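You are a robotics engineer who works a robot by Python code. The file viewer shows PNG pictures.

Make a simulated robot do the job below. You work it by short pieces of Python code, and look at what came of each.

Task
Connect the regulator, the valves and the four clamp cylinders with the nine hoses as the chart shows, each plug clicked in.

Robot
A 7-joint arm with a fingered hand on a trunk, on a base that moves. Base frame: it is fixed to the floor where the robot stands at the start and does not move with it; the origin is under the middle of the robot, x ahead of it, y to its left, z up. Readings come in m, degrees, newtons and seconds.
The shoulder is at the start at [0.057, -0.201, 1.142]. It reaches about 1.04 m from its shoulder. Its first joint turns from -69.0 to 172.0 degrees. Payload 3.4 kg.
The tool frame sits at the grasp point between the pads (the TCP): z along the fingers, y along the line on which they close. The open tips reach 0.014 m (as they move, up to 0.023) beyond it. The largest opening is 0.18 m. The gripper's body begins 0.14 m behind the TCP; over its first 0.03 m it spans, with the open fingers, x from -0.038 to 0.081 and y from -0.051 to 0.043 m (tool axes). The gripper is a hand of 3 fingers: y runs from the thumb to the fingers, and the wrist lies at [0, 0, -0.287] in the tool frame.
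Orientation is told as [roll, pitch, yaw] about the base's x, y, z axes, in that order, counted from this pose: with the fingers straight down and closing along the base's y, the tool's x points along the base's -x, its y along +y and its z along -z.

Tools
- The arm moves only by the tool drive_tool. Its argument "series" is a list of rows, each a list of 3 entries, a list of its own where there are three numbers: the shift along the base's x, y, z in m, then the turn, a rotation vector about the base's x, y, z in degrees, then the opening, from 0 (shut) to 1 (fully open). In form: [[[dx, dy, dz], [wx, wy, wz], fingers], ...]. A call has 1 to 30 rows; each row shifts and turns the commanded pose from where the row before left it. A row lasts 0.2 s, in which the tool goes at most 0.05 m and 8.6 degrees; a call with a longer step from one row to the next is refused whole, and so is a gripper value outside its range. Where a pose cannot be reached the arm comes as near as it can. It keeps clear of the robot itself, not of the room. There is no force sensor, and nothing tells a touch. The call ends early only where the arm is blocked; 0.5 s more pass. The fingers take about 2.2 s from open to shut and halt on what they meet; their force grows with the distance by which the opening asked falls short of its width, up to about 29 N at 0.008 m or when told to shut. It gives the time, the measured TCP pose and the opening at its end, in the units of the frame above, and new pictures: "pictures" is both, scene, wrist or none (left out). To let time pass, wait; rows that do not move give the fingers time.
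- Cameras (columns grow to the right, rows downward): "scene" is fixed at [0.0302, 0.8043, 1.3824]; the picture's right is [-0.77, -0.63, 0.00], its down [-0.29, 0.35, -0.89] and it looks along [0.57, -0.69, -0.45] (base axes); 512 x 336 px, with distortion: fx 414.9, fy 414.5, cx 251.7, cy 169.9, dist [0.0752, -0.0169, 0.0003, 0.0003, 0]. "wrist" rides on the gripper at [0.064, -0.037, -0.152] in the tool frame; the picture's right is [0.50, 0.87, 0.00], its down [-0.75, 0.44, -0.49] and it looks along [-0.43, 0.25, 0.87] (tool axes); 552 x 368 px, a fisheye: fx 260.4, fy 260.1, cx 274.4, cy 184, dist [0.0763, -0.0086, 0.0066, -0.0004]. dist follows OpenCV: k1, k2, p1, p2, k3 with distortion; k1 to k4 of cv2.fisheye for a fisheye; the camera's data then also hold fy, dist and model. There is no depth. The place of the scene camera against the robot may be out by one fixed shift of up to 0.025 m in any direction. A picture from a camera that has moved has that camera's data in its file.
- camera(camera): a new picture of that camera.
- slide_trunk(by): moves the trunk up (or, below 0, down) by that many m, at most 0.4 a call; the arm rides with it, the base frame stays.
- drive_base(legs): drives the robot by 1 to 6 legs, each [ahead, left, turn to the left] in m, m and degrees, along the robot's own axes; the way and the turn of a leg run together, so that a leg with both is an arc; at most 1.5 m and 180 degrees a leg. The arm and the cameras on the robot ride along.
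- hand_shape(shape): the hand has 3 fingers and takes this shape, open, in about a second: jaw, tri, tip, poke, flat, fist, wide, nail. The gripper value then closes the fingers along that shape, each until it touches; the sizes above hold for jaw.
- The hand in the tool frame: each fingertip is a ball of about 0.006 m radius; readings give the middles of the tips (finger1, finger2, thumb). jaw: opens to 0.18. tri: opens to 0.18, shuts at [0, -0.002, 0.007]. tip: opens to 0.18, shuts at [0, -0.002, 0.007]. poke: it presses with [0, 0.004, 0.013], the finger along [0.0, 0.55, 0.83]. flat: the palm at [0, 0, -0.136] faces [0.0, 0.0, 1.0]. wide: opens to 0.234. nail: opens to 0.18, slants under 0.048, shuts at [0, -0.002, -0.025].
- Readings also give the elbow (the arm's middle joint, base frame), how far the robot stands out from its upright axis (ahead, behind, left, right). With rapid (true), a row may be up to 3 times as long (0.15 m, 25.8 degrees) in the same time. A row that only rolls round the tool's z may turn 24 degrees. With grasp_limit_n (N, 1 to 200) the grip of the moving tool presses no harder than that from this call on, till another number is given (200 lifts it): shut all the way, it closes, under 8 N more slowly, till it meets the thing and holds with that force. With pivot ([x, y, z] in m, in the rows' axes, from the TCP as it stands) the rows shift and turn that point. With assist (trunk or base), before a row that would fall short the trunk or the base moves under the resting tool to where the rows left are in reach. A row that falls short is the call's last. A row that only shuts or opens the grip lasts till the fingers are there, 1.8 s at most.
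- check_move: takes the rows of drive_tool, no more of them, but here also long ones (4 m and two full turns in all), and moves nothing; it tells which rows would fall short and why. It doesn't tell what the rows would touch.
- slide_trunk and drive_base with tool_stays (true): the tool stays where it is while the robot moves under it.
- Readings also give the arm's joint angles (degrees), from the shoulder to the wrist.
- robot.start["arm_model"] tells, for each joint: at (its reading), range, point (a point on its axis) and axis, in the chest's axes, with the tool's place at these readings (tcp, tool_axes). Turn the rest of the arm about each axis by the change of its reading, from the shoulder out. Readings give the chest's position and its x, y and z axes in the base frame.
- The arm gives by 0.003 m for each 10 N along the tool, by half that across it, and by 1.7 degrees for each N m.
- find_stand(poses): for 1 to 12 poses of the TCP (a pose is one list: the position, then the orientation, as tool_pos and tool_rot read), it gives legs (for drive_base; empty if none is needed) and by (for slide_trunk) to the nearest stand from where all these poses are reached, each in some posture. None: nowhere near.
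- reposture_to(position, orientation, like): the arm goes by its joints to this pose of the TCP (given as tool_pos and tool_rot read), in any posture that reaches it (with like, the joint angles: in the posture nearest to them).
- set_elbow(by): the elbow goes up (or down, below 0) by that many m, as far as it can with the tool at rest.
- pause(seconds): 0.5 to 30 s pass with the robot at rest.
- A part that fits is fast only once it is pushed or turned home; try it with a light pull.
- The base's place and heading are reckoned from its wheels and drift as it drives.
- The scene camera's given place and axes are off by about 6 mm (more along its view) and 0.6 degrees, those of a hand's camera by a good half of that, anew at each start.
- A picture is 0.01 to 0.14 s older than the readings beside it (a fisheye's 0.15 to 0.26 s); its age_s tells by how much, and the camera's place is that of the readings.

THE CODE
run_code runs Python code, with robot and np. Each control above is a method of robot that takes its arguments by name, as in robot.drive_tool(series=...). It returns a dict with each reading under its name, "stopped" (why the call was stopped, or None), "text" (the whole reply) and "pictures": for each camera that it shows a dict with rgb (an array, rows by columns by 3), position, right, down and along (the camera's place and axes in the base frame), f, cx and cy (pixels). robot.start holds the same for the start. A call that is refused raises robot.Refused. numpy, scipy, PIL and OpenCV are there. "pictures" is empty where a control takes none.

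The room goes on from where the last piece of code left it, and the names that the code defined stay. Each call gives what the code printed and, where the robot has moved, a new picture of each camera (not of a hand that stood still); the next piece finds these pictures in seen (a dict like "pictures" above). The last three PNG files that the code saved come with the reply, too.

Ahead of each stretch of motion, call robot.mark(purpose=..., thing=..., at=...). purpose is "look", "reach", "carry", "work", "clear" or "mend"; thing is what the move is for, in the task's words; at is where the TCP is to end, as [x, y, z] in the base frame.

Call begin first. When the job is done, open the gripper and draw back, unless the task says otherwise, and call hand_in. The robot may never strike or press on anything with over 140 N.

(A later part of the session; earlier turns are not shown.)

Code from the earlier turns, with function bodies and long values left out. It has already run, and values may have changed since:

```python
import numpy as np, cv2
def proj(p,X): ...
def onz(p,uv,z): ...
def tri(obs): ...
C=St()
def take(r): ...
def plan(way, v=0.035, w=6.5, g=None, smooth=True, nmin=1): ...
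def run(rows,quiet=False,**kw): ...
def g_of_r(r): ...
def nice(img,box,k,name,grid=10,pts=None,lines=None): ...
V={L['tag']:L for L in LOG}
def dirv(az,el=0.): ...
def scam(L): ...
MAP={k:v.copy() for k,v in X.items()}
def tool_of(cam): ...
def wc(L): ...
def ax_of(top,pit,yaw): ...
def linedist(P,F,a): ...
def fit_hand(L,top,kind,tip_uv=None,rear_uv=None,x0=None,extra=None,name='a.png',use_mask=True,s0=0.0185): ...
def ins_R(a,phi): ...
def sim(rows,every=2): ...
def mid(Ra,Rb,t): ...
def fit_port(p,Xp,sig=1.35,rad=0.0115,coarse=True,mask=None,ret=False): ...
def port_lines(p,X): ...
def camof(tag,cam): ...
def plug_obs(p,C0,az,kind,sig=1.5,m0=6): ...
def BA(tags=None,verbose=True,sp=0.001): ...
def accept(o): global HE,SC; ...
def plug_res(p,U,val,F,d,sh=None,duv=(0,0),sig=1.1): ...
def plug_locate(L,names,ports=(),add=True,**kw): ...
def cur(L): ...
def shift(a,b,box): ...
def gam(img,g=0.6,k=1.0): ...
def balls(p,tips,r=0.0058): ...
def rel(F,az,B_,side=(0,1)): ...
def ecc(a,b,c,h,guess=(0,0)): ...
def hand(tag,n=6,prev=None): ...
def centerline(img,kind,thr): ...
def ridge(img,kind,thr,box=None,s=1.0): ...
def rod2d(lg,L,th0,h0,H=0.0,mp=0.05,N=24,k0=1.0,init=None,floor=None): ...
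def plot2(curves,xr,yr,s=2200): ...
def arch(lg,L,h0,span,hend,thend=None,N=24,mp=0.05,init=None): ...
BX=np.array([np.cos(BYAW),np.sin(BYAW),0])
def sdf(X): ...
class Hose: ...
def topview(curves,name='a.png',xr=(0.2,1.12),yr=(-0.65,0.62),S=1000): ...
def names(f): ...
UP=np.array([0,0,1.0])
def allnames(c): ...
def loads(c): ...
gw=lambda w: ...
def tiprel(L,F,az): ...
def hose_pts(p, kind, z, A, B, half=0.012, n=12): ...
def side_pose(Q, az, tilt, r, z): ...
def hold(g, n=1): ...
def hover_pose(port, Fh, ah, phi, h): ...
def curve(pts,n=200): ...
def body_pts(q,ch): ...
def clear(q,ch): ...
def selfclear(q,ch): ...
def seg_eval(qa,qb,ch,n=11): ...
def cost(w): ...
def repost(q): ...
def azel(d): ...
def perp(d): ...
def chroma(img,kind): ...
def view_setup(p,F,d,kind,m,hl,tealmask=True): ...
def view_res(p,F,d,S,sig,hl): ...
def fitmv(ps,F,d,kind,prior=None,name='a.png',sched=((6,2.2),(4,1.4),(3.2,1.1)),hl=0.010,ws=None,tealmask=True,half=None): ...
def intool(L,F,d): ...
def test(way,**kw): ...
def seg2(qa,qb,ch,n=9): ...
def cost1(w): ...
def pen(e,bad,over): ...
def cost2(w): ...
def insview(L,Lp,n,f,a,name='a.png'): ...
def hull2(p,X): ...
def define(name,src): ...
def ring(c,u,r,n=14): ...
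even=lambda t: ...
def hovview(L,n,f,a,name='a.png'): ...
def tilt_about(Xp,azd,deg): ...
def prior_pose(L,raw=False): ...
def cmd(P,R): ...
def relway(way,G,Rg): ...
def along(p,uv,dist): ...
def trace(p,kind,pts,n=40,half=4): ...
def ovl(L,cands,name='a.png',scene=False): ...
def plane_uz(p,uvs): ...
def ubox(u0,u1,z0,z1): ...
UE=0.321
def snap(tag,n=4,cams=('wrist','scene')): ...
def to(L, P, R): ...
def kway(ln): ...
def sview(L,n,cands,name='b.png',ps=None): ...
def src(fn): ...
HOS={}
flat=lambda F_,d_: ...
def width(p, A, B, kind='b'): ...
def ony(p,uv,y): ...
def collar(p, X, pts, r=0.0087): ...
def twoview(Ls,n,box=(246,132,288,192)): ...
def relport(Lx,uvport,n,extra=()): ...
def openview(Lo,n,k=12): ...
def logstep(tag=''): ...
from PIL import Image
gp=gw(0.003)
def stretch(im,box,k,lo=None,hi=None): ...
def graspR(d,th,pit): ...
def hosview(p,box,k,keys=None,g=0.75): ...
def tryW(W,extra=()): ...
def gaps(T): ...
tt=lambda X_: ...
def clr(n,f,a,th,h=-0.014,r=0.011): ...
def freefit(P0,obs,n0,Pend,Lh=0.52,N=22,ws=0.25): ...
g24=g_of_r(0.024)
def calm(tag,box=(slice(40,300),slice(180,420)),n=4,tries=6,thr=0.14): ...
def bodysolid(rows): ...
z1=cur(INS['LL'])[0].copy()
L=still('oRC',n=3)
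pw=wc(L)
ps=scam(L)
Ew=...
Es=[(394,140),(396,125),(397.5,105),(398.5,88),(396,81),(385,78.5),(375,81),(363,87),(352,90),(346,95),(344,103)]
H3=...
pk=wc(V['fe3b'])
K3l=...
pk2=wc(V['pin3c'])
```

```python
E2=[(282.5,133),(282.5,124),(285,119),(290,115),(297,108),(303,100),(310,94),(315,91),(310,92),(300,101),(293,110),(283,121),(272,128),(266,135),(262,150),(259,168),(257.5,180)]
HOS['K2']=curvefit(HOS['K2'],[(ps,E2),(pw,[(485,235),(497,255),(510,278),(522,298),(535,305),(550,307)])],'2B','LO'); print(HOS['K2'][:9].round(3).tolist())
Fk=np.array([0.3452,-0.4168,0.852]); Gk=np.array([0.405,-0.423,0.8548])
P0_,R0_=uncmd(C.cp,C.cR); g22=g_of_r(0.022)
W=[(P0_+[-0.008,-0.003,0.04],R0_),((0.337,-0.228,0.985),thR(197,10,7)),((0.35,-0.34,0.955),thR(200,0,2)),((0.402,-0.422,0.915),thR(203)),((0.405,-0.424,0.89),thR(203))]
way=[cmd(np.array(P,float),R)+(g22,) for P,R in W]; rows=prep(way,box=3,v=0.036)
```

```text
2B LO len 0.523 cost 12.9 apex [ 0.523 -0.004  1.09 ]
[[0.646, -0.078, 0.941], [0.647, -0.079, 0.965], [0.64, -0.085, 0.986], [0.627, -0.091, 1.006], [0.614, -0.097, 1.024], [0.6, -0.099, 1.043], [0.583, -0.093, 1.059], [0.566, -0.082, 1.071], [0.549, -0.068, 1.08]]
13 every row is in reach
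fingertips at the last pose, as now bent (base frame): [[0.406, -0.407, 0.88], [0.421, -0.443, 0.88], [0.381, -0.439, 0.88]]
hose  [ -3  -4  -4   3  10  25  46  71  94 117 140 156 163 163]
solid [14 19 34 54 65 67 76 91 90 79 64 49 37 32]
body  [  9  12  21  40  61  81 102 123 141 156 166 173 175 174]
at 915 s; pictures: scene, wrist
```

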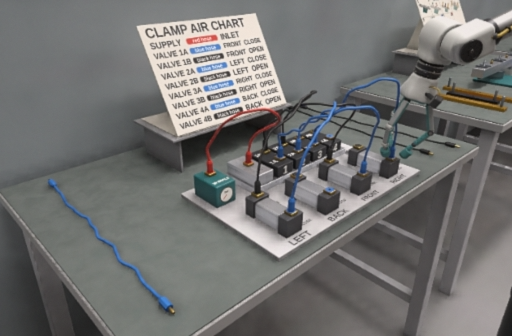

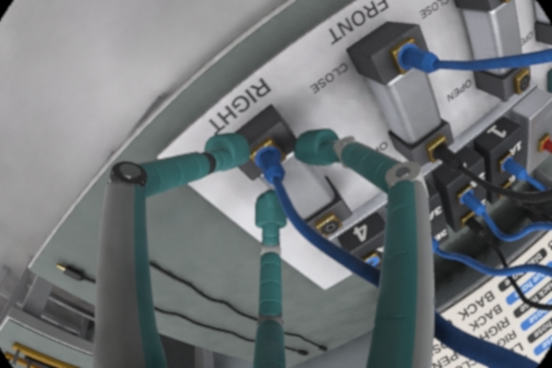

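```python
W=[(P0_+0.008*dirv(196)+UP*0.024,R0_),(P0_+0.05*dirv(193)+UP*0.042,thR(196,16,9)),((0.318,-0.265,0.972),thR(198,10,4)),((0.36,-0.37,0.94),thR(201)),((0.402,-0.422,0.912),thR(203)),((0.405,-0.424,0.888),thR(203))]
way=[cmd(np.array(P,float),R)+(g22,) for P,R in W]; rows=prep(way,box=2,v=0.032); assert ok(rows)[0]
robot.mark(purpose='reach',thing='black hose for VALVE 3B',at=cmd(Gk,thR(203))[0].round(3).tolist())
run(rows); L=still('k3a',n=3); aloc(L); pw=wc(L); ps=scam(L)
Image.fromarray(nice(gam(pw['rgb'],0.75,1.1),(150,20,450,300),4,None,10,lines=[(proj(pw,K3l),(255,255,255))])).save('a.png'); Image.fromarray(hosview(ps,(260,50,440,190),6)).save('b.png')
```

```text
13 every row is in reach
fingertips at the last pose, as now bent (base frame): [[0.406, -0.407, 0.878], [0.421, -0.443, 0.878], [0.381, -0.439, 0.878]]
hose  [ -3  -3   5  21  33  41  53  69  90 112 134 153 162 163]
solid [14 21 41 57 66 69 77 86 89 80 69 54 38 30]
body  [  9  13  28  48  68  86 103 119 139 154 164 174 175 173]
t 917.7 stopped None pos [0.4019, -0.4314, 0.8841] rot [0.2, -0.2, -67.2] w 0.0331 | err mm [-2.8 -1.9 -2.7] deg [-0.11 -0.26 -0.29]
   q [49.4, 79.7, -76.8, 89.3, 82.2, -62.8, -12.3] elbow [0.0707, -0.3813, 1.343] tip r [23.3 22.6 22.8] z [7.2 7.4 6.7]
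no ports seen
at 918 s; pictures: scene, wrist, a.png, b.png
```

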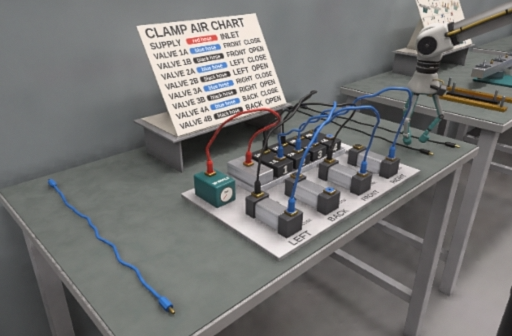

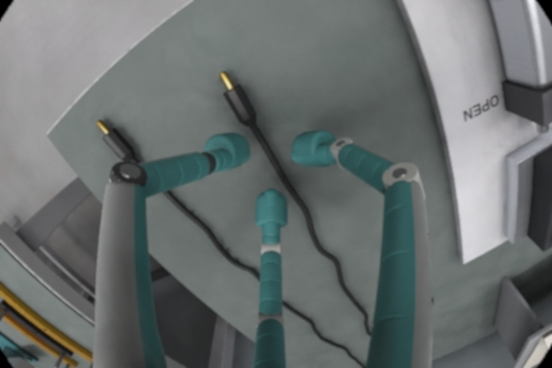

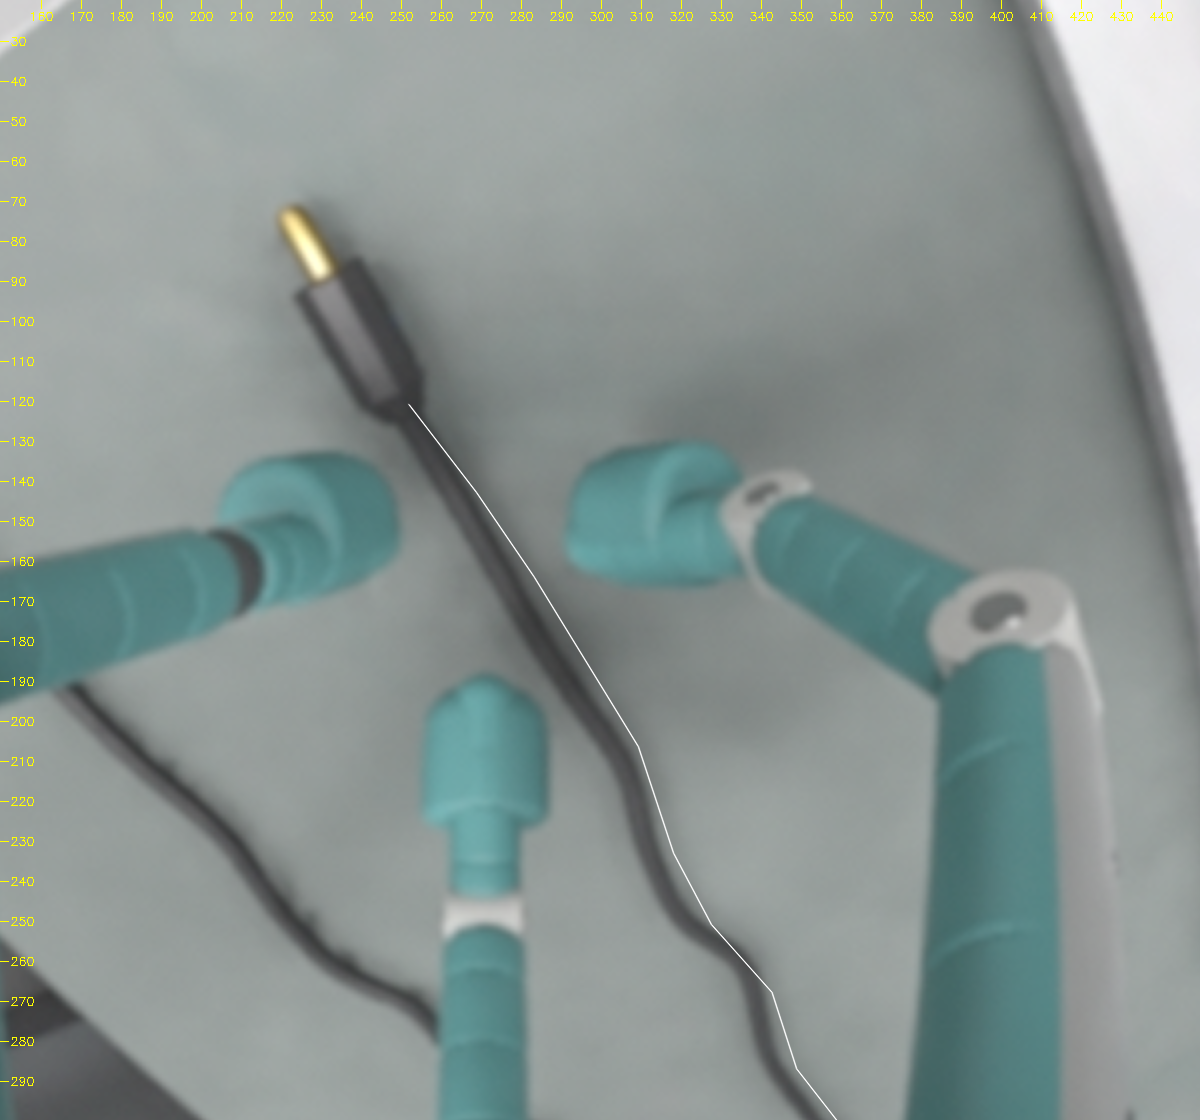

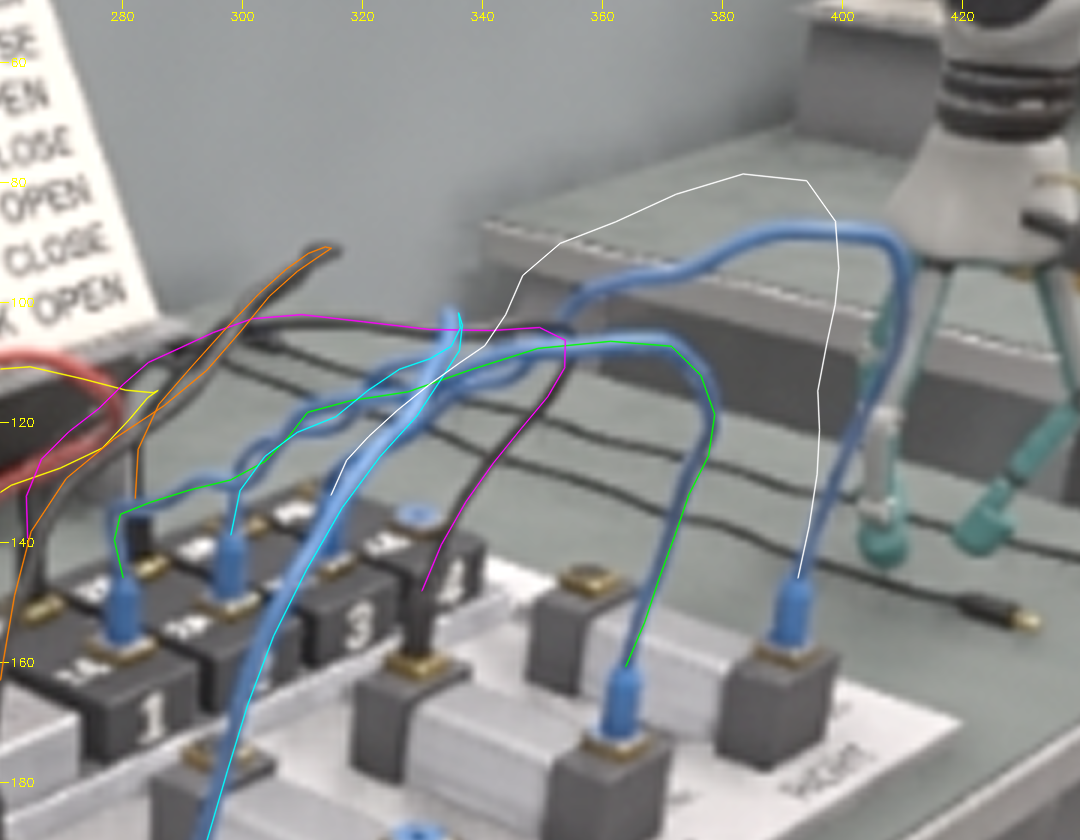

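```python
H3=curvefit(HOS['H3'],[(ps,[(394,143),(399,130),(405,115),(409.5,102),(410,94),(406,89),(395,88),(384,89.5),(374,94.5),(360,97),(354,101),(347,110),(337,115),(326,120)])],'3A','RC'); HOS['H3']=H3; print(H3[::2].round(3).tolist())
T_=np.array([onz(pw,uv,z)[0] for uv,z in [((230.5,89),0.852),((249,124),0.852),((262,144),0.8505),((272,160),0.8495),((283,178),0.849),((295,195),0.8485)]]); print(T_.round(4))
Fk=T_[0]; az=azel(T_[1]-T_[4])[0]; print(az)
Gh=T_[3]; Gk=np.r_[Gh[:2],0.8548]-0.0025*dirv(az-90); print(Gk,np.linalg.norm(Gh-Fk))
```

```text
3A RC len 0.518 cost 13.2 apex [ 0.36  -0.119  1.111]
[[0.579, -0.139, 0.941], [0.553, -0.133, 0.979], [0.516, -0.122, 1.006], [0.479, -0.107, 1.032], [0.451, -0.09, 1.067], [0.413, -0.083, 1.092], [0.375, -0.101, 1.11], [0.351, -0.139, 1.104], [0.349, -0.173, 1.072], [0.359, -0.19, 1.03], [0.369, -0.194, 0.984], [0.378, -0.192, 0.938]]
[[ 0.3453 -0.4173  0.852 ]
 [ 0.3735 -0.4234  0.852 ]
 [ 0.3921 -0.4261  0.8505]
 [ 0.4078 -0.4285  0.8495]
 [ 0.4263 -0.4313  0.849 ]
 [ 0.4461 -0.4331  0.8485]]
171.50724217716245
[ 0.40742188 -0.43093267  0.8548    ] 0.06355566814213331
at 918 s; pictures: none, as the robot has not moved
```

```python
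Rp=thR(201.5); way=[to(L,Gk+UP*0.012,Rp)+(g_of_r(0.019),),to(L,Gk,Rp)+(g_of_r(0.018),)]
rows=plan(way,v=0.016); assert ok(rows)[0]
run(rows); run(hold(gp,4),grasp_limit_n=4); print(spiral())
L2=snap('pin4',n=1,cams=('wrist',))
rows=drag3(Fk,Gk,over=0.128,lat=0.055,R1=cmd(Gk,thR(190))[1],down=0.022); k,t=ok(rows); print(len(rows),k,t[:80],np.array(pathclear(rows,allh()))[:,1]); assert k
robot.mark(purpose='carry',thing='black hose for VALVE 3B',at=poses_of(rows)[0][-1].round(3).tolist())
run(rows); print(spiral()); L3=snap('drag4',n=1)
Image.fromarray(np.hstack([nice(gam(wc(x)['rgb'],0.7,1.15),(190,60,390,260),4,None,20) for x in (L2,L3)])).save('a.png')
```

```text
t 918.7 stopped None pos [0.4077, -0.4341, 0.8541] rot [0.1, 0.3, -68.3] w 0.0242 | err mm [-2.1  0.7 -3.1] deg [ 0.2  -0.27 -0.11]
   q [47.9, 76.1, -77.0, 83.7, 82.8, -61.1, -13.5] elbow [0.0821, -0.3767, 1.3217] tip r [15.1 14.2 17. ] z [6.  5.2 5.6]
t 920.3 stopped None pos [0.4081, -0.4354, 0.8556] rot [0.1, 0.3, -68.3] w 0.0 | err mm [-1.7 -0.6 -1.6] deg [ 0.2  -0.27 -0.11]
   q [48.0, 76.1, -77.0, 83.7, 82.8, -61.1, -13.6] elbow [0.0821, -0.3767, 1.3217] tip r [10.9  6.8  5.5] z [8.  8.5 8. ]
tips r [10.9  6.8  5.5] az off [-2.  5.  3.]
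11 True every row is in reach
fingertips at the last pose, as now bent (base frame): [[0 [ 0  4  5  5  5  5  5  5  4 14 19 21]
t 923.1 stopped None pos [0.2191, -0.356, 0.8346] rot [0.1, 0.1, -79.9] w 0.0 | err mm [-3.5 -1.4 -0.6] deg [ 0.12 -0.08  0.01]
   q [32.0, 96.2, -87.6, 117.8, 61.5, -39.8, 25.2] elbow [-0.0139, -0.3961, 1.4103] tip r [6.1 5.4 3.9] z [7.2 7.6 6. ]
tips r [6.1 5.4 3.9] az off [  7. -13. -15.]
at 924 s; pictures: scene, wrist, a.png
```

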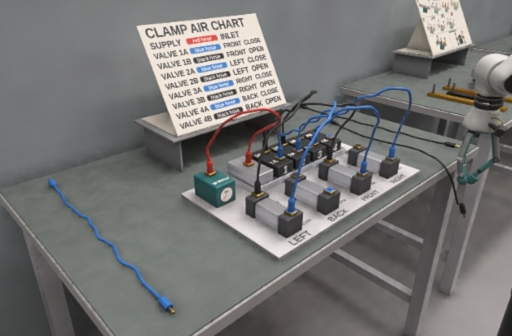

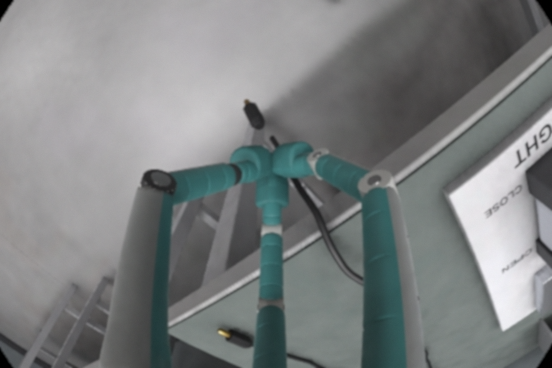

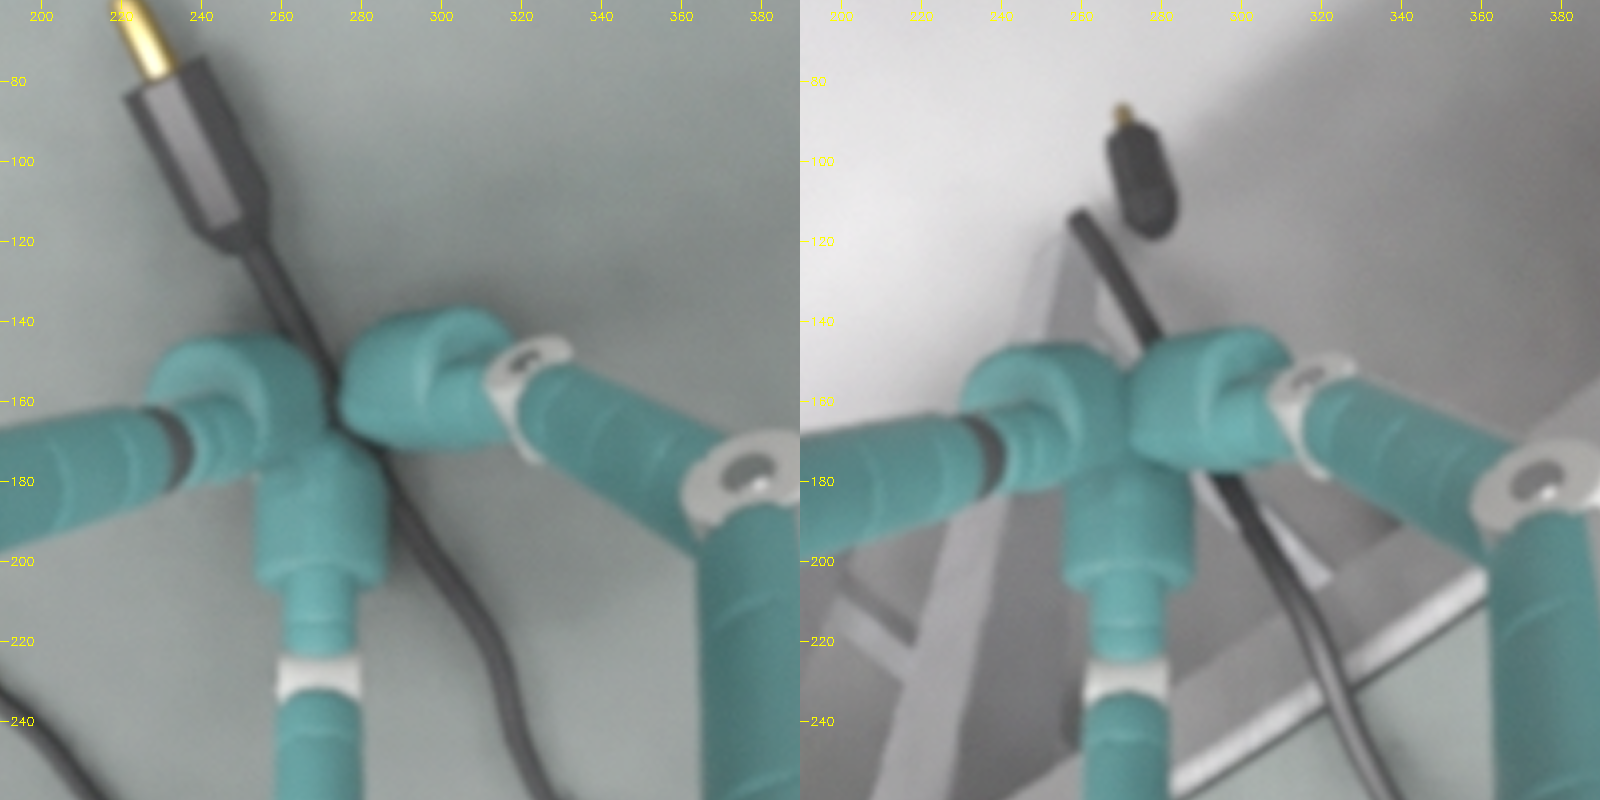

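```python
robot.mark(purpose='reach',thing='black plug for VALVE 3B',at=(C.cp-UP*0.07).round(3).tolist())
run(hold(g24,3),grasp_limit_n=14); L=calm('k3h'); pw=wc(L); ps=scam(L)
Image.fromarray(np.hstack([nice(gam(pw['rgb'],0.7,1.15),(220,70,380,290),4,None,10),nice(gam(ps['rgb'],0.7,1.2),(420,130,490,225),10,None,10)[:880]])).save('a.png')
```

```text
t 925.0 stopped None pos [0.2184, -0.3578, 0.8346] rot [0.1, 0.1, -79.9] w 0.0354 | err mm [-4.2 -3.2 -0.6] deg [ 0.12 -0.08  0.01]
   q [32.0, 96.1, -87.6, 117.6, 61.6, -39.8, 25.1] elbow [-0.0139, -0.3961, 1.4103] tip r [22.6 24.  23.6] z [6.7 8.1 7. ]
calm 1 0.02
at 929 s; pictures: scene, wrist, a.png
```

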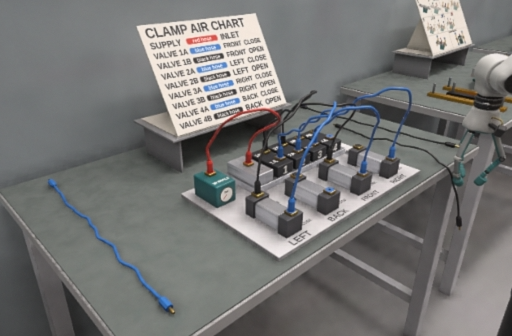

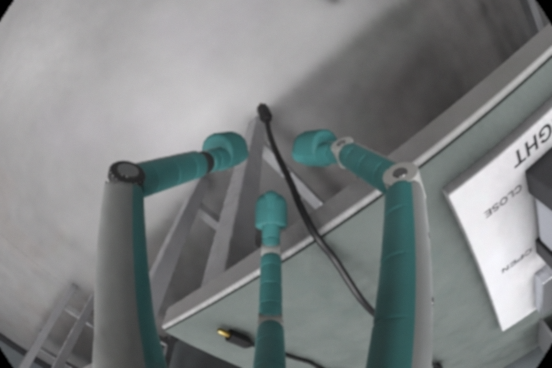

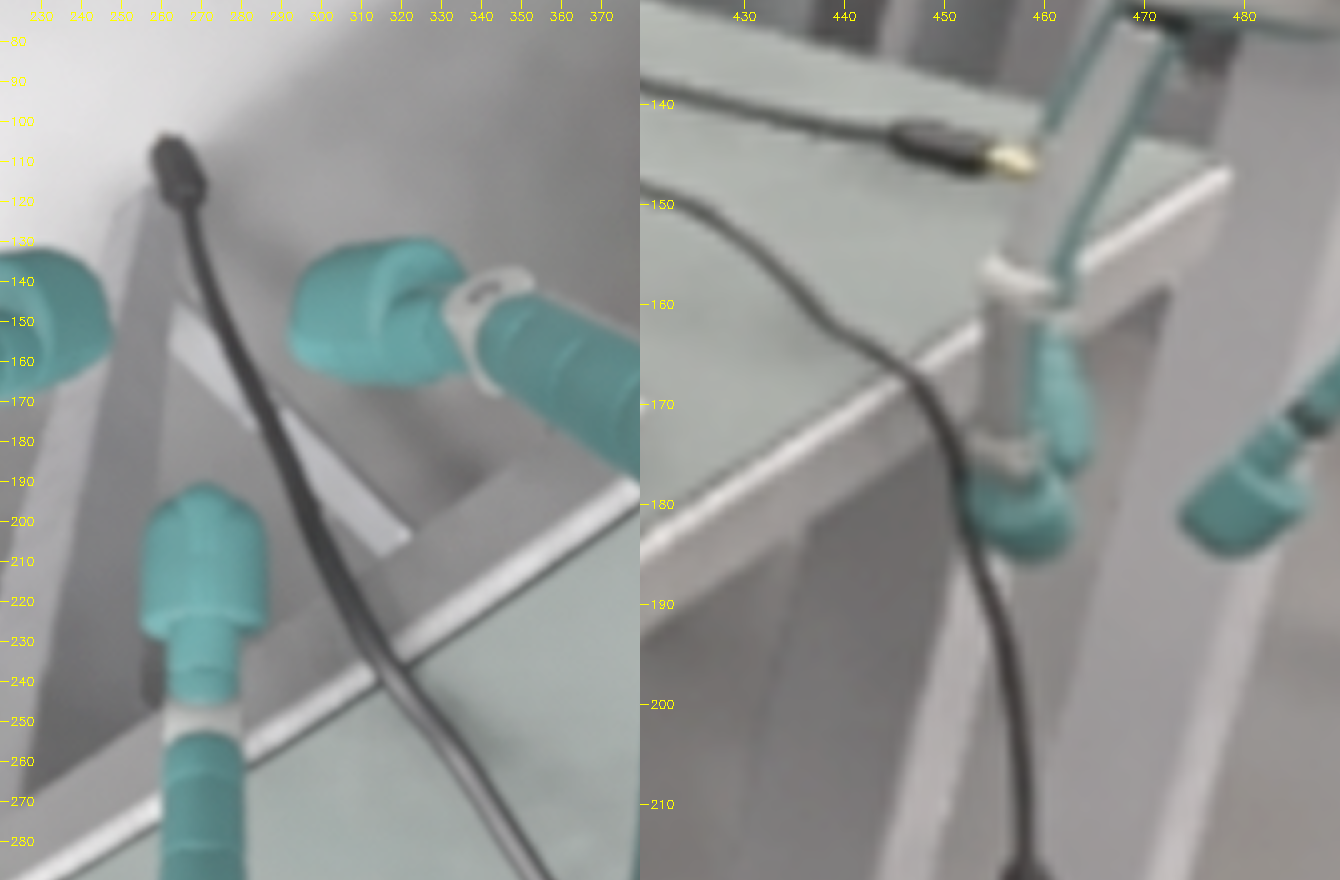

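```python
F0,r1=tri([(pw,(262.3,108.5)),(ps,(458.3,226))]); Rr,r2=tri([(pw,(266.3,118.5)),(ps,(458.2,215.5))]); print(F0,r1,Rr,r2,azel(F0-Rr),F0@BX-UE)
F,d=fit2([pw,ps],F0,F0-Rr,'k',off=[0.02,0.6],ws=[1,0.6]); print(F@BX-UE)
Ew=[(268,128),(274,147),(283,168),(294,190),(304,213),(317,236),(335,260),(352,288),(372,312)]
Es=[(458.2,215),(457.8,205),(456,194),(452.5,183),(450,173),(446,167),(439,162),(432,155.5),(425,150.5),(415,147)]
B=match3(pw,Ew,ps,Es); print(B.round(3))
Image.fromarray(nice(gam(ps['rgb'],0.7,1.2),(300,95,490,240),8,None,10)).save('b.png')
```

```text
[ 0.20749695 -0.35177666  0.67776561] [array([1.1, 0.7]), array([0.6, 0.2])] [ 0.21436687 -0.35113489  0.71098995] [array([1.4, 1. ]), array([0.7, 0.3])] (np.float64(-174.66306670708366), np.float64(-78.26792111015119)) -0.06908152264094275
F [ 0.2059 -0.3517  0.6801] az,el [174.8 -73.8] sd [0.4 0.6 2.5] [1.  1.4] rad/off [-0.01 -0.   -0.   -0.03 -0.85 -0.38] cost 29
-0.07066990093345266
[[ 0.219 -0.357  0.719  0.058]
 [ 0.23  -0.36   0.752  0.056]
 [ 0.242 -0.362  0.779  0.024]
 [ 0.255 -0.363  0.802  0.072]
 [ 0.265 -0.366  0.824  0.019]
 [ 0.28  -0.368  0.838  0.024]
 [ 0.302 -0.373  0.847  0.056]
 [ 0.328 -0.38   0.858  0.051]
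 [ 0.363 -0.387  0.865  0.053]]
at 929 s; pictures: a.png, b.png
```

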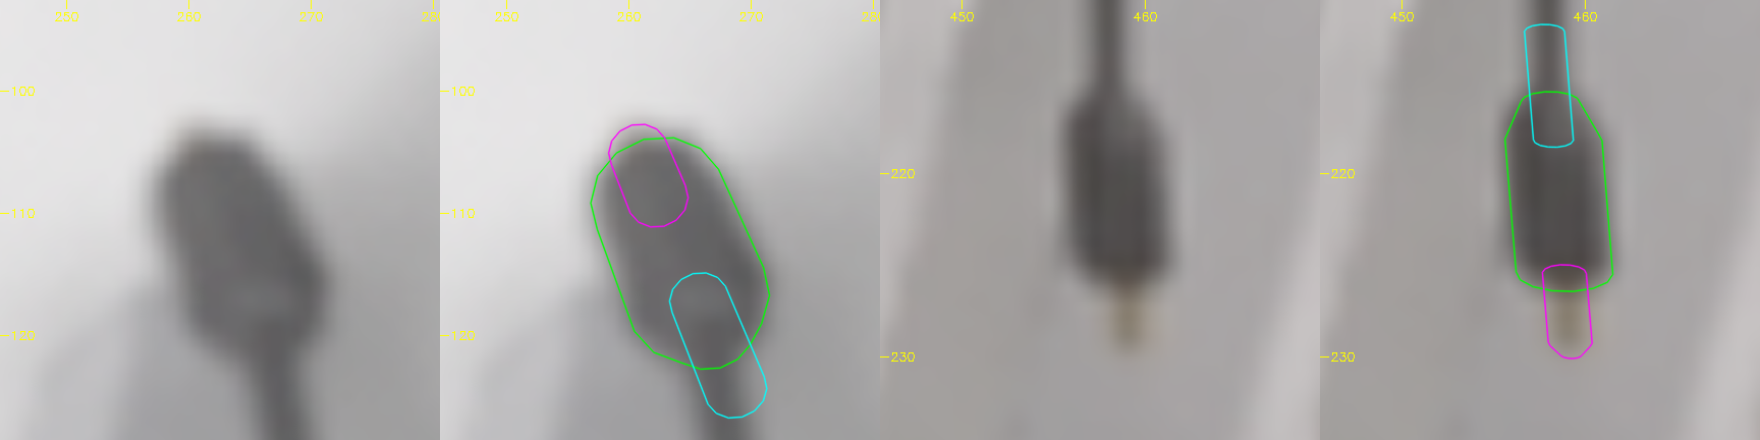

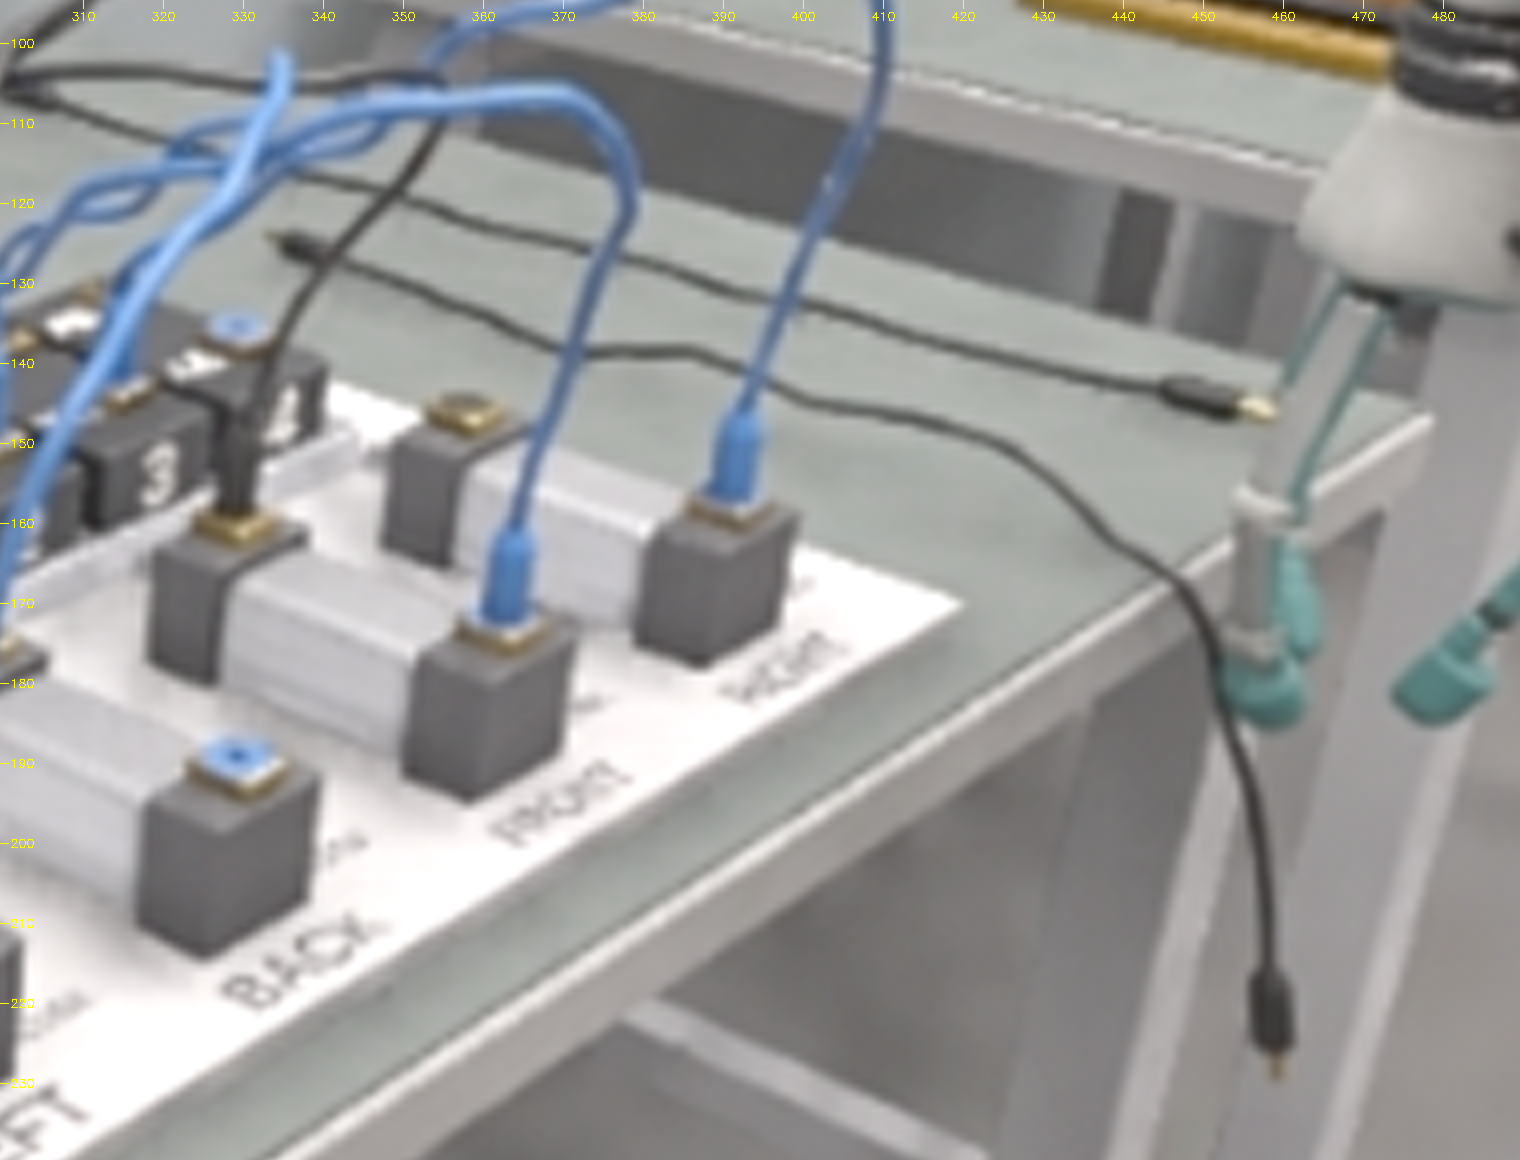

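```python
HOS['B']=np.vstack([F-d*0.029,B[:,:3],[0.45,-0.41,0.849],[0.64,-0.435,0.849]])
Pt,Rt=cur(L); Rg=graspR(d,173,16); Pg=encl_pose(F,d,Rg,0.0145); print(Pg,azel(Rg[:,2]))
way=[to(L,np.array([0.209,-0.353,0.79]),thR(180))+(g24,),to(L,Pg-Rg[:,2]*0.03,Rg)+(g_of_r(0.023),),to(L,Pg,Rg)+(g_of_r(0.021),)]
rows=prep(way,box=2,v=0.024); bs=bodysolid(rows); print(bs); pc=np.array(pathclear(rows,allh()))
assert ok(rows)[0] and bs.min()>5 and pc[1:].min()>2
run(rows+hold(g_of_r(0.021),1)); L2=calm('reach',n=3); pw=wc(L2); ps2=scam2(L2)
F2,d2=fit2([pw,ps2],F,d,'k',off=[0.02,0.6],ws=[1,0.5],sched=((6,2.2),(4,1.4),(2.8,0.95)),prior=lambda F_,d_:(F_-F)/0.004); intool(L2,F2,d2)
```

```text
[ 0.20997382 -0.35203577  0.70049478] (np.float64(-121.05086847370542), np.float64(-89.42846821525018))
8 every row is in reach
fingertips at the last pose, as now bent (base frame): [[0.225, -0.338, 0.692], [0.22, -0.379, 0.691], [0.187, -0.354, 0.692]]
hose  [14 13 13  9  5  3  4  9 12]
solid [11 10 12 16 17 19 23 26 27]
body  [114 109  96  78  60  42  26  14  11]
[108 103  89  71  53  35  20  13  11]
t 930.9 stopped None pos [0.2111, -0.3542, 0.7009] rot [-0.5, -0.5, -96.9] w 0.03 | err mm [-2.   1.2 -0.1] deg [ 0.12  0.14 -0.  ]
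   q [29.7, 80.1, -97.0, 99.3, 51.9, -29.9, 49.9] elbow [0.0335, -0.3832, 1.3124] tip r [22.1 22.2 22.3] z [7.2 6.5 8.2]
calm 0 0.02
cap shift [-1.34 -1.03] rms 0.23
F [ 0.2056 -0.3517  0.679 ] az,el [168.6 -71.5] sd [0.3 0.8 1.7] [0.8 0.6] rad/off [-0.    0.   -0.   -0.    0.36 -0.  ] cost 61
in tool: s 15.6 off [-4.4 -0.1] alpha 18.1 dir -84
at 931 s; pictures: scene, wrist, a.png
```

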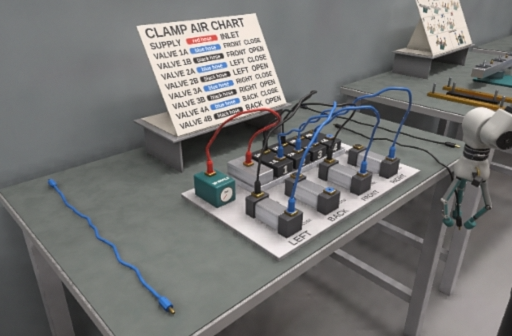

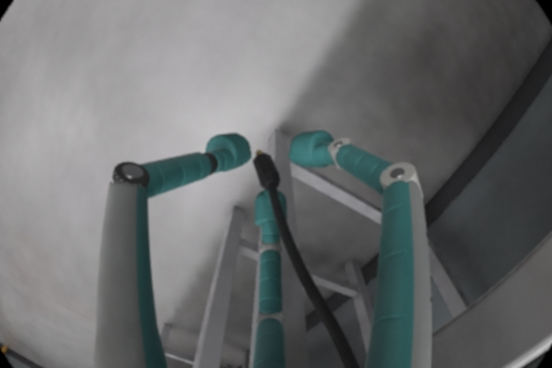

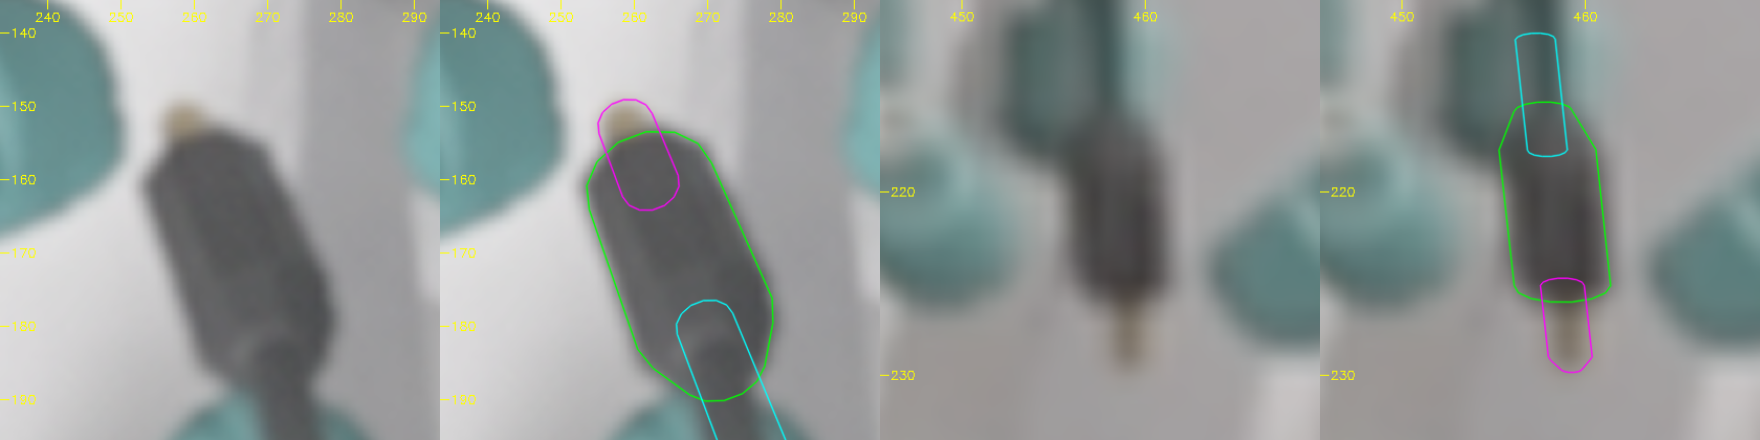

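```python
L3=light(L2,F2,d2,s=0.014,pit=17)
```

```text
shift [-1.1 -4.3 -2.3]
t 931.6 stopped None pos [0.209, -0.36, 0.6984] rot [-0.5, -0.5, -96.9] w 0.0235 | err mm [-2.9 -0.3 -0.3] deg [ 0.12  0.14 -0.  ]
   q [29.5, 79.9, -97.1, 98.4, 52.7, -29.3, 49.0] elbow [0.0351, -0.3825, 1.3097] tip r [15.9 16.  16.9] z [6.4 7.5 6.7]
t 933.0 stopped None pos [0.209, -0.36, 0.6984] rot [-0.5, -0.5, -96.9] w 0.0143 | err mm [-2.9 -0.3 -0.3] deg [ 0.12  0.14 -0.  ]
   q [29.5, 79.9, -97.1, 98.4, 52.7, -29.3, 49.0] elbow [0.0351, -0.3825, 1.3097] tip r [12.8 12.1 12.4] z [6.2 5.8 6.9]
tips r [12.8 12.1 12.4] az off [ 4. -1.  3.]
at 933 s; pictures: scene, wrist, a.png
```

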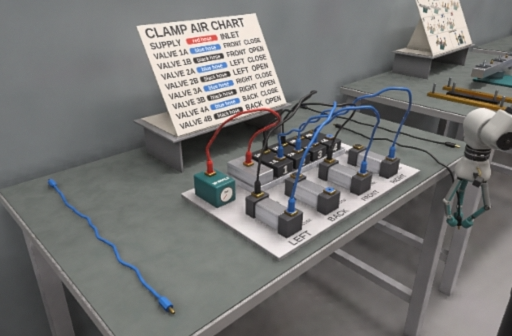

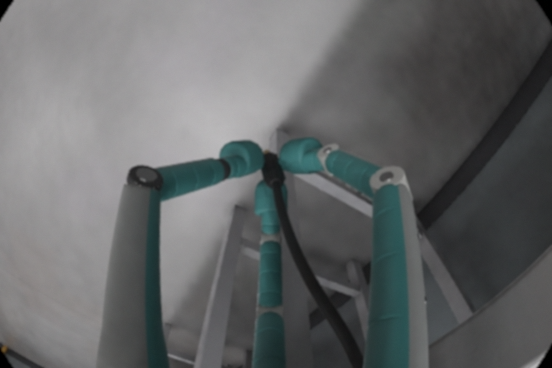

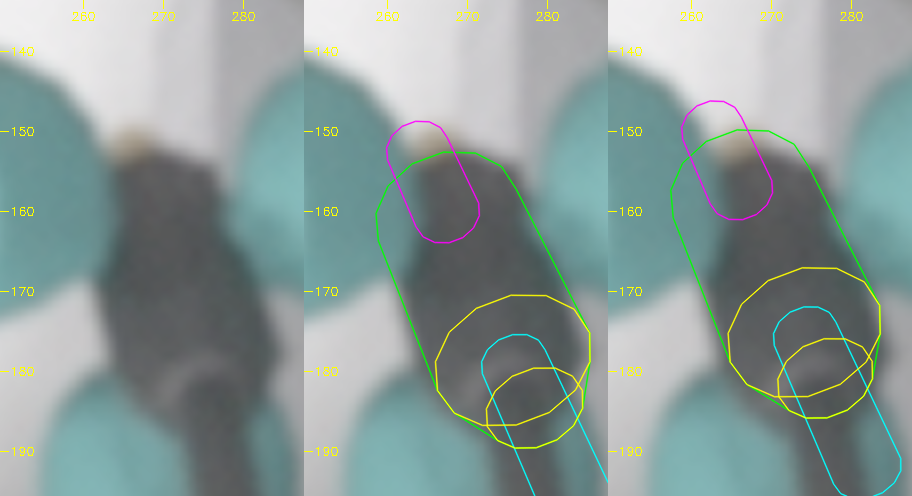

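```python
f,a=edgefit(L3,[(270,152),(274,153.5),(276.5,157),(262,171),(263.3,178),(283,172),(284.7,177),(284.2,182),(266,184)],end=np.array([276.3,183.7]),tip=np.array([265.3,149.7]),x0=(13,14,0))
pw=wc(L3); ps2=scam2(L3); Pt,Rt=cur(L3)
F3,d3=fit2([pw,ps2],Pt+Rt@f,Rt@a,'k',off=[0.02,0.6],ws=[1,0.5],name='b.png'); intool(L3,F3,d3); ovl2(L3,[(f,a)])
```

```text
s 10.7 pitch 11.9 yaw 0.3 off [0.2 0.1] f [ 0.8 -1.8 16.8] res [ 0.4  0.2  0.  -0.1 -0.8  1.1  0.5 -0.7  0.   0.8 -0.1  0.6  1.3  0.7  0.1  0.4 -0.3 -0.3]
cap shift [-1.25 -0.66] rms 0.22
F [ 0.2077 -0.3536  0.6781] az,el [-113.5  -82.6] sd [0.3 0.9 1.9] [0.9 0.7] rad/off [-0.11  0.   -0.   -0.01  0.23 -0.2 ] cost 59
in tool: s 14.6 off [ 1.2 -2. ] alpha 6.8 dir -166
at 933 s; pictures: b.png, a.png
```

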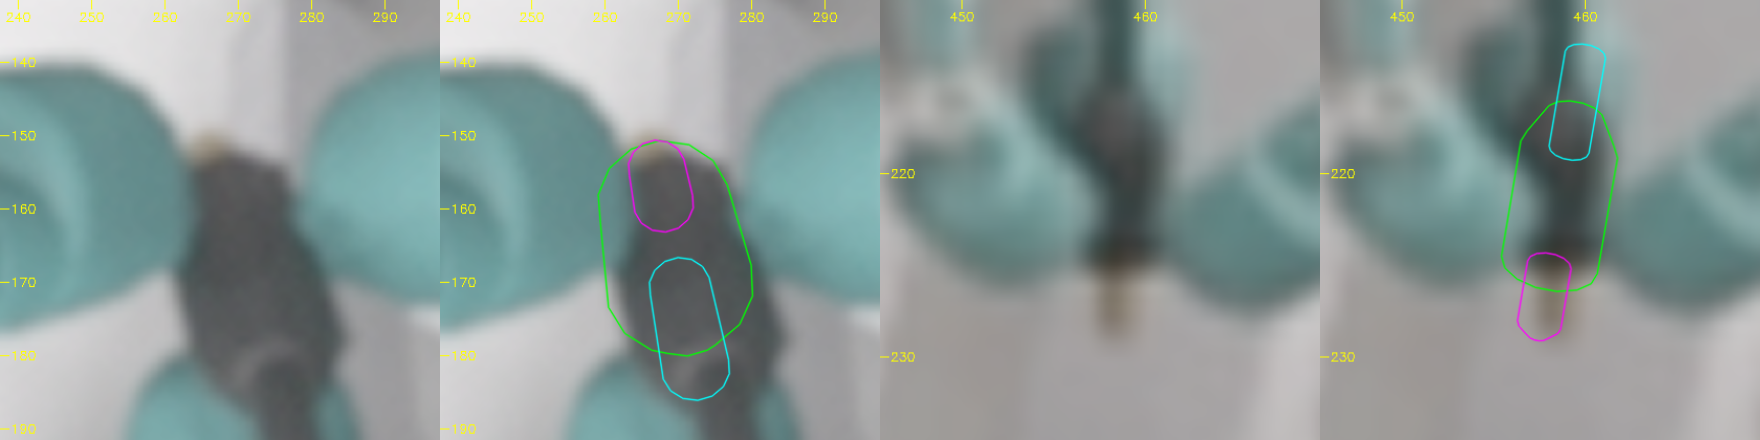

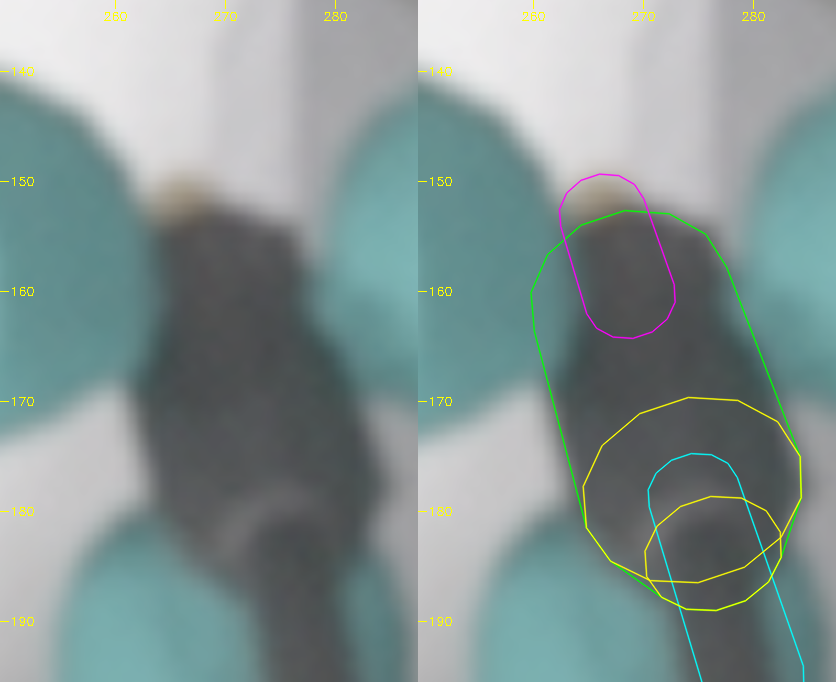

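```python
g16=g_of_r(0.0165)
run(hold(g16,2)+[[(UP*0.0022).tolist(),[0,0,0],g16]]*2+hold(g16,1),grasp_limit_n=8)
L3=light(pit=14); ps2=scam(L3)
Image.fromarray(nice(gam(ps2['rgb'],0.7,1.2),(444,208,474,234),20,None,5)).save('b.png')
```

```text
t 934.9 stopped None pos [0.2094, -0.3612, 0.7011] rot [-0.5, -0.6, -96.9] w 0.0214 | err mm [-2.5 -1.5 -2. ] deg [ 0.02  0.15 -0.  ]
   q [29.8, 80.4, -97.0, 98.9, 53.1, -29.6, 48.6] elbow [0.0359, -0.3823, 1.3126] tip r [17.6 16.7 16.7] z [7.4 7.1 6.6]
t 936.0 stopped None pos [0.2096, -0.361, 0.7011] rot [-0.5, -0.5, -96.9] w 0.0137 | err mm [-2.3 -1.3 -2. ] deg [ 0.12  0.14 -0.  ]
   q [29.8, 80.4, -97.0, 98.9, 53.1, -29.6, 48.5] elbow [0.0359, -0.3823, 1.3126] tip r [12.8  9.2 13. ] z [7.2 5.7 7. ]
tips r [12.8  9.2 13. ] az off [ 2. -1.  0.]
at 936 s; pictures: scene, wrist, a.png, b.png
```

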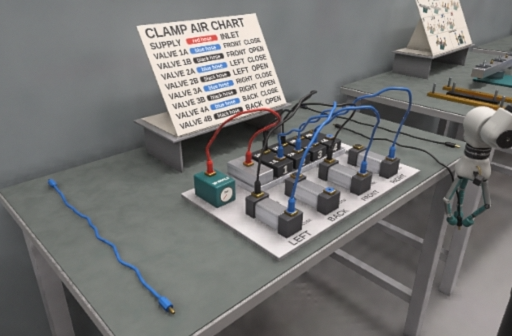

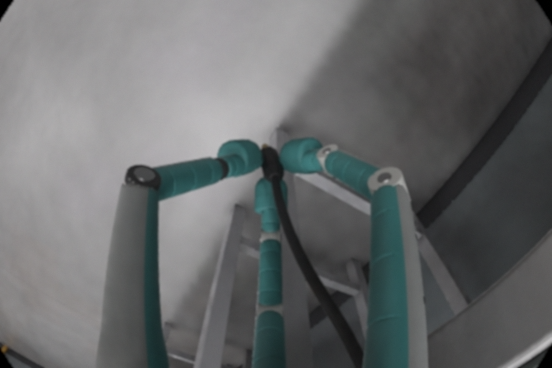

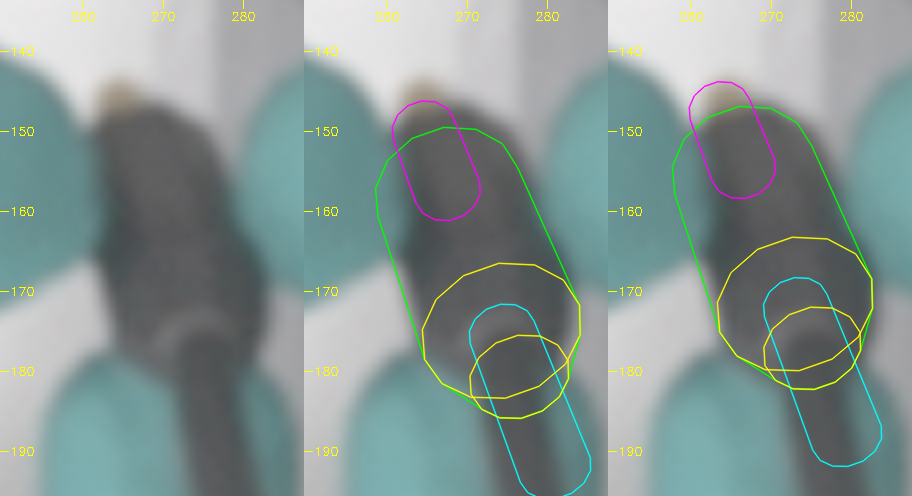

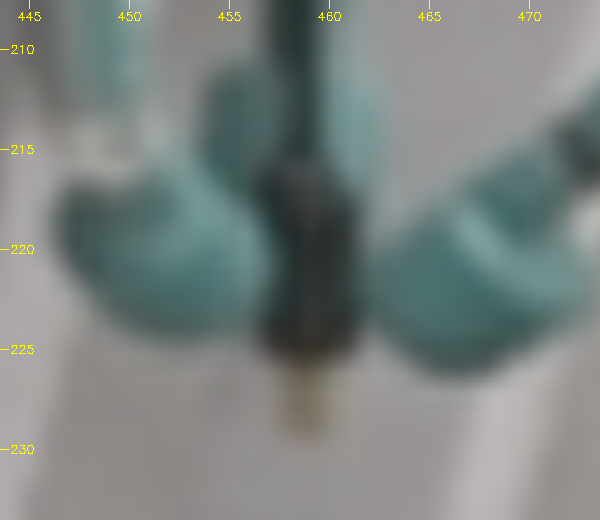

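```python
f,a=fa2(L3,14.5,14,0); HOS.pop('B',None)
def clr2(n,f,a,th,h=-0.014):
    P,R=hov(n,f,a,th,h=h); A=P+BODY[:,:3]@R.T; out={}
    for k,v in HOS.items():
        D=(np.linalg.norm(A[:,None]-polypts(v,8)[None],axis=2).min(1)-BODY[:,3]-0.003)
        if D.min()<0.02: out[k]=(round(D.min()*1e3),int(D.argmin()))
    return out
for the in (20,30,40,50,60,70,100,120,135):
    W=[((0.205,-0.355,0.80),thR(172)),((0.225,-0.345,0.915),thR(163)),((0.33,-0.33,1.015),thR(138)),((0.47,-0.275,1.045),insR(a,105)),((0.59,-0.20,1.025),insR(a,the+(14 if the<100 else 0))),hov('3B',f,a,the)]
    print(the,clr('3B',f,a,the),clr('3B',f,a,the,h=0.028),clr2('3B',f,a,the),tryW(W,[hov('3B',f,a,the,h=-0.024)])[:110])
```

```text
20 {'K2': (-3, 'f2'), 'H3': (29, 'f2')} {'K2': (0, 'f2')} {} every row is in reach fingertips at the last pose, as now bent (base frame): [[0.629, -0.164, 0.915], [0.625, 
30 {'K2': (0, 'f2'), 'H3': (24, 'f2')} {'K2': (1, 'f2'), 'H3': (40, 'f2')} {} every row is in reach fingertips at the last pose, as now bent (base frame): [[0.631, -0.165, 0.915], [0.624, 
40 {'K2': (4, 'f2'), 'H3': (21, 'f2')} {'K2': (6, 'f2'), 'H3': (37, 'f2')} {} every row is in reach fingertips at the last pose, as now bent (base frame): [[0.633, -0.165, 0.915], [0.623, 
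50 {'K2': (8, 'f2'), 'H3': (17, 'f2')} {'K2': (13, 'f2'), 'H3': (36, 'f2')} {} every row is in reach fingertips at the last pose, as now bent (base frame): [[0.635, -0.165, 0.915], [0.622, 
60 {'K2': (12, 'f2'), 'H3': (15, 'f2')} {'K2': (18, 'th'), 'H3': (35, 'f2')} {'K2': (17, 0)} every row is in reach fingertips at the last pose, as now bent (base frame): [[0.637, -0.165, 0.915], [0.622, 
70 {'K2': (2, 'th'), 'H3': (16, 'f2')} {'K2': (10, 'th'), 'H3': (36, 'f2')} {'K2': (12, 0)} every row is in reach fingertips at the last pose, as now bent (base frame): [[0.639, -0.164, 0.915], [0.622, 
100 {'H2': (34, 'th'), 'K2': (2, 'th'), 'H3': (28, 'f2')} {'K2': (-8, 'th')} {'K2': (-1, 0)} every row is in reach fingertips at the last pose, as now bent (base frame): [[0.644, -0.16, 0.915], [0.625, -
120 {'H2': (21, 'th'), 'K2': (-2, 'th'), 'H3': (32, 'th')} {'K2': (-1, 'th')} {'K2': (-7, 0)} every row is in reach fingertips at the last pose, as now bent (base frame): [[0.646, -0.156, 0.915], [0.628, 
135 {'H2': (23, 'th'), 'K2': (-4, 'th'), 'H3': (23, 'th')} {'K2': (-5, 'th'), 'H3': (36, 'th')} {'K2': (-7, 0)} every row is in reach fingertips at the last pose, as now bent (base frame): [[0.646, -0.153, 0.915], [0.631,
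at 936 s; pictures: scene, wrist
```

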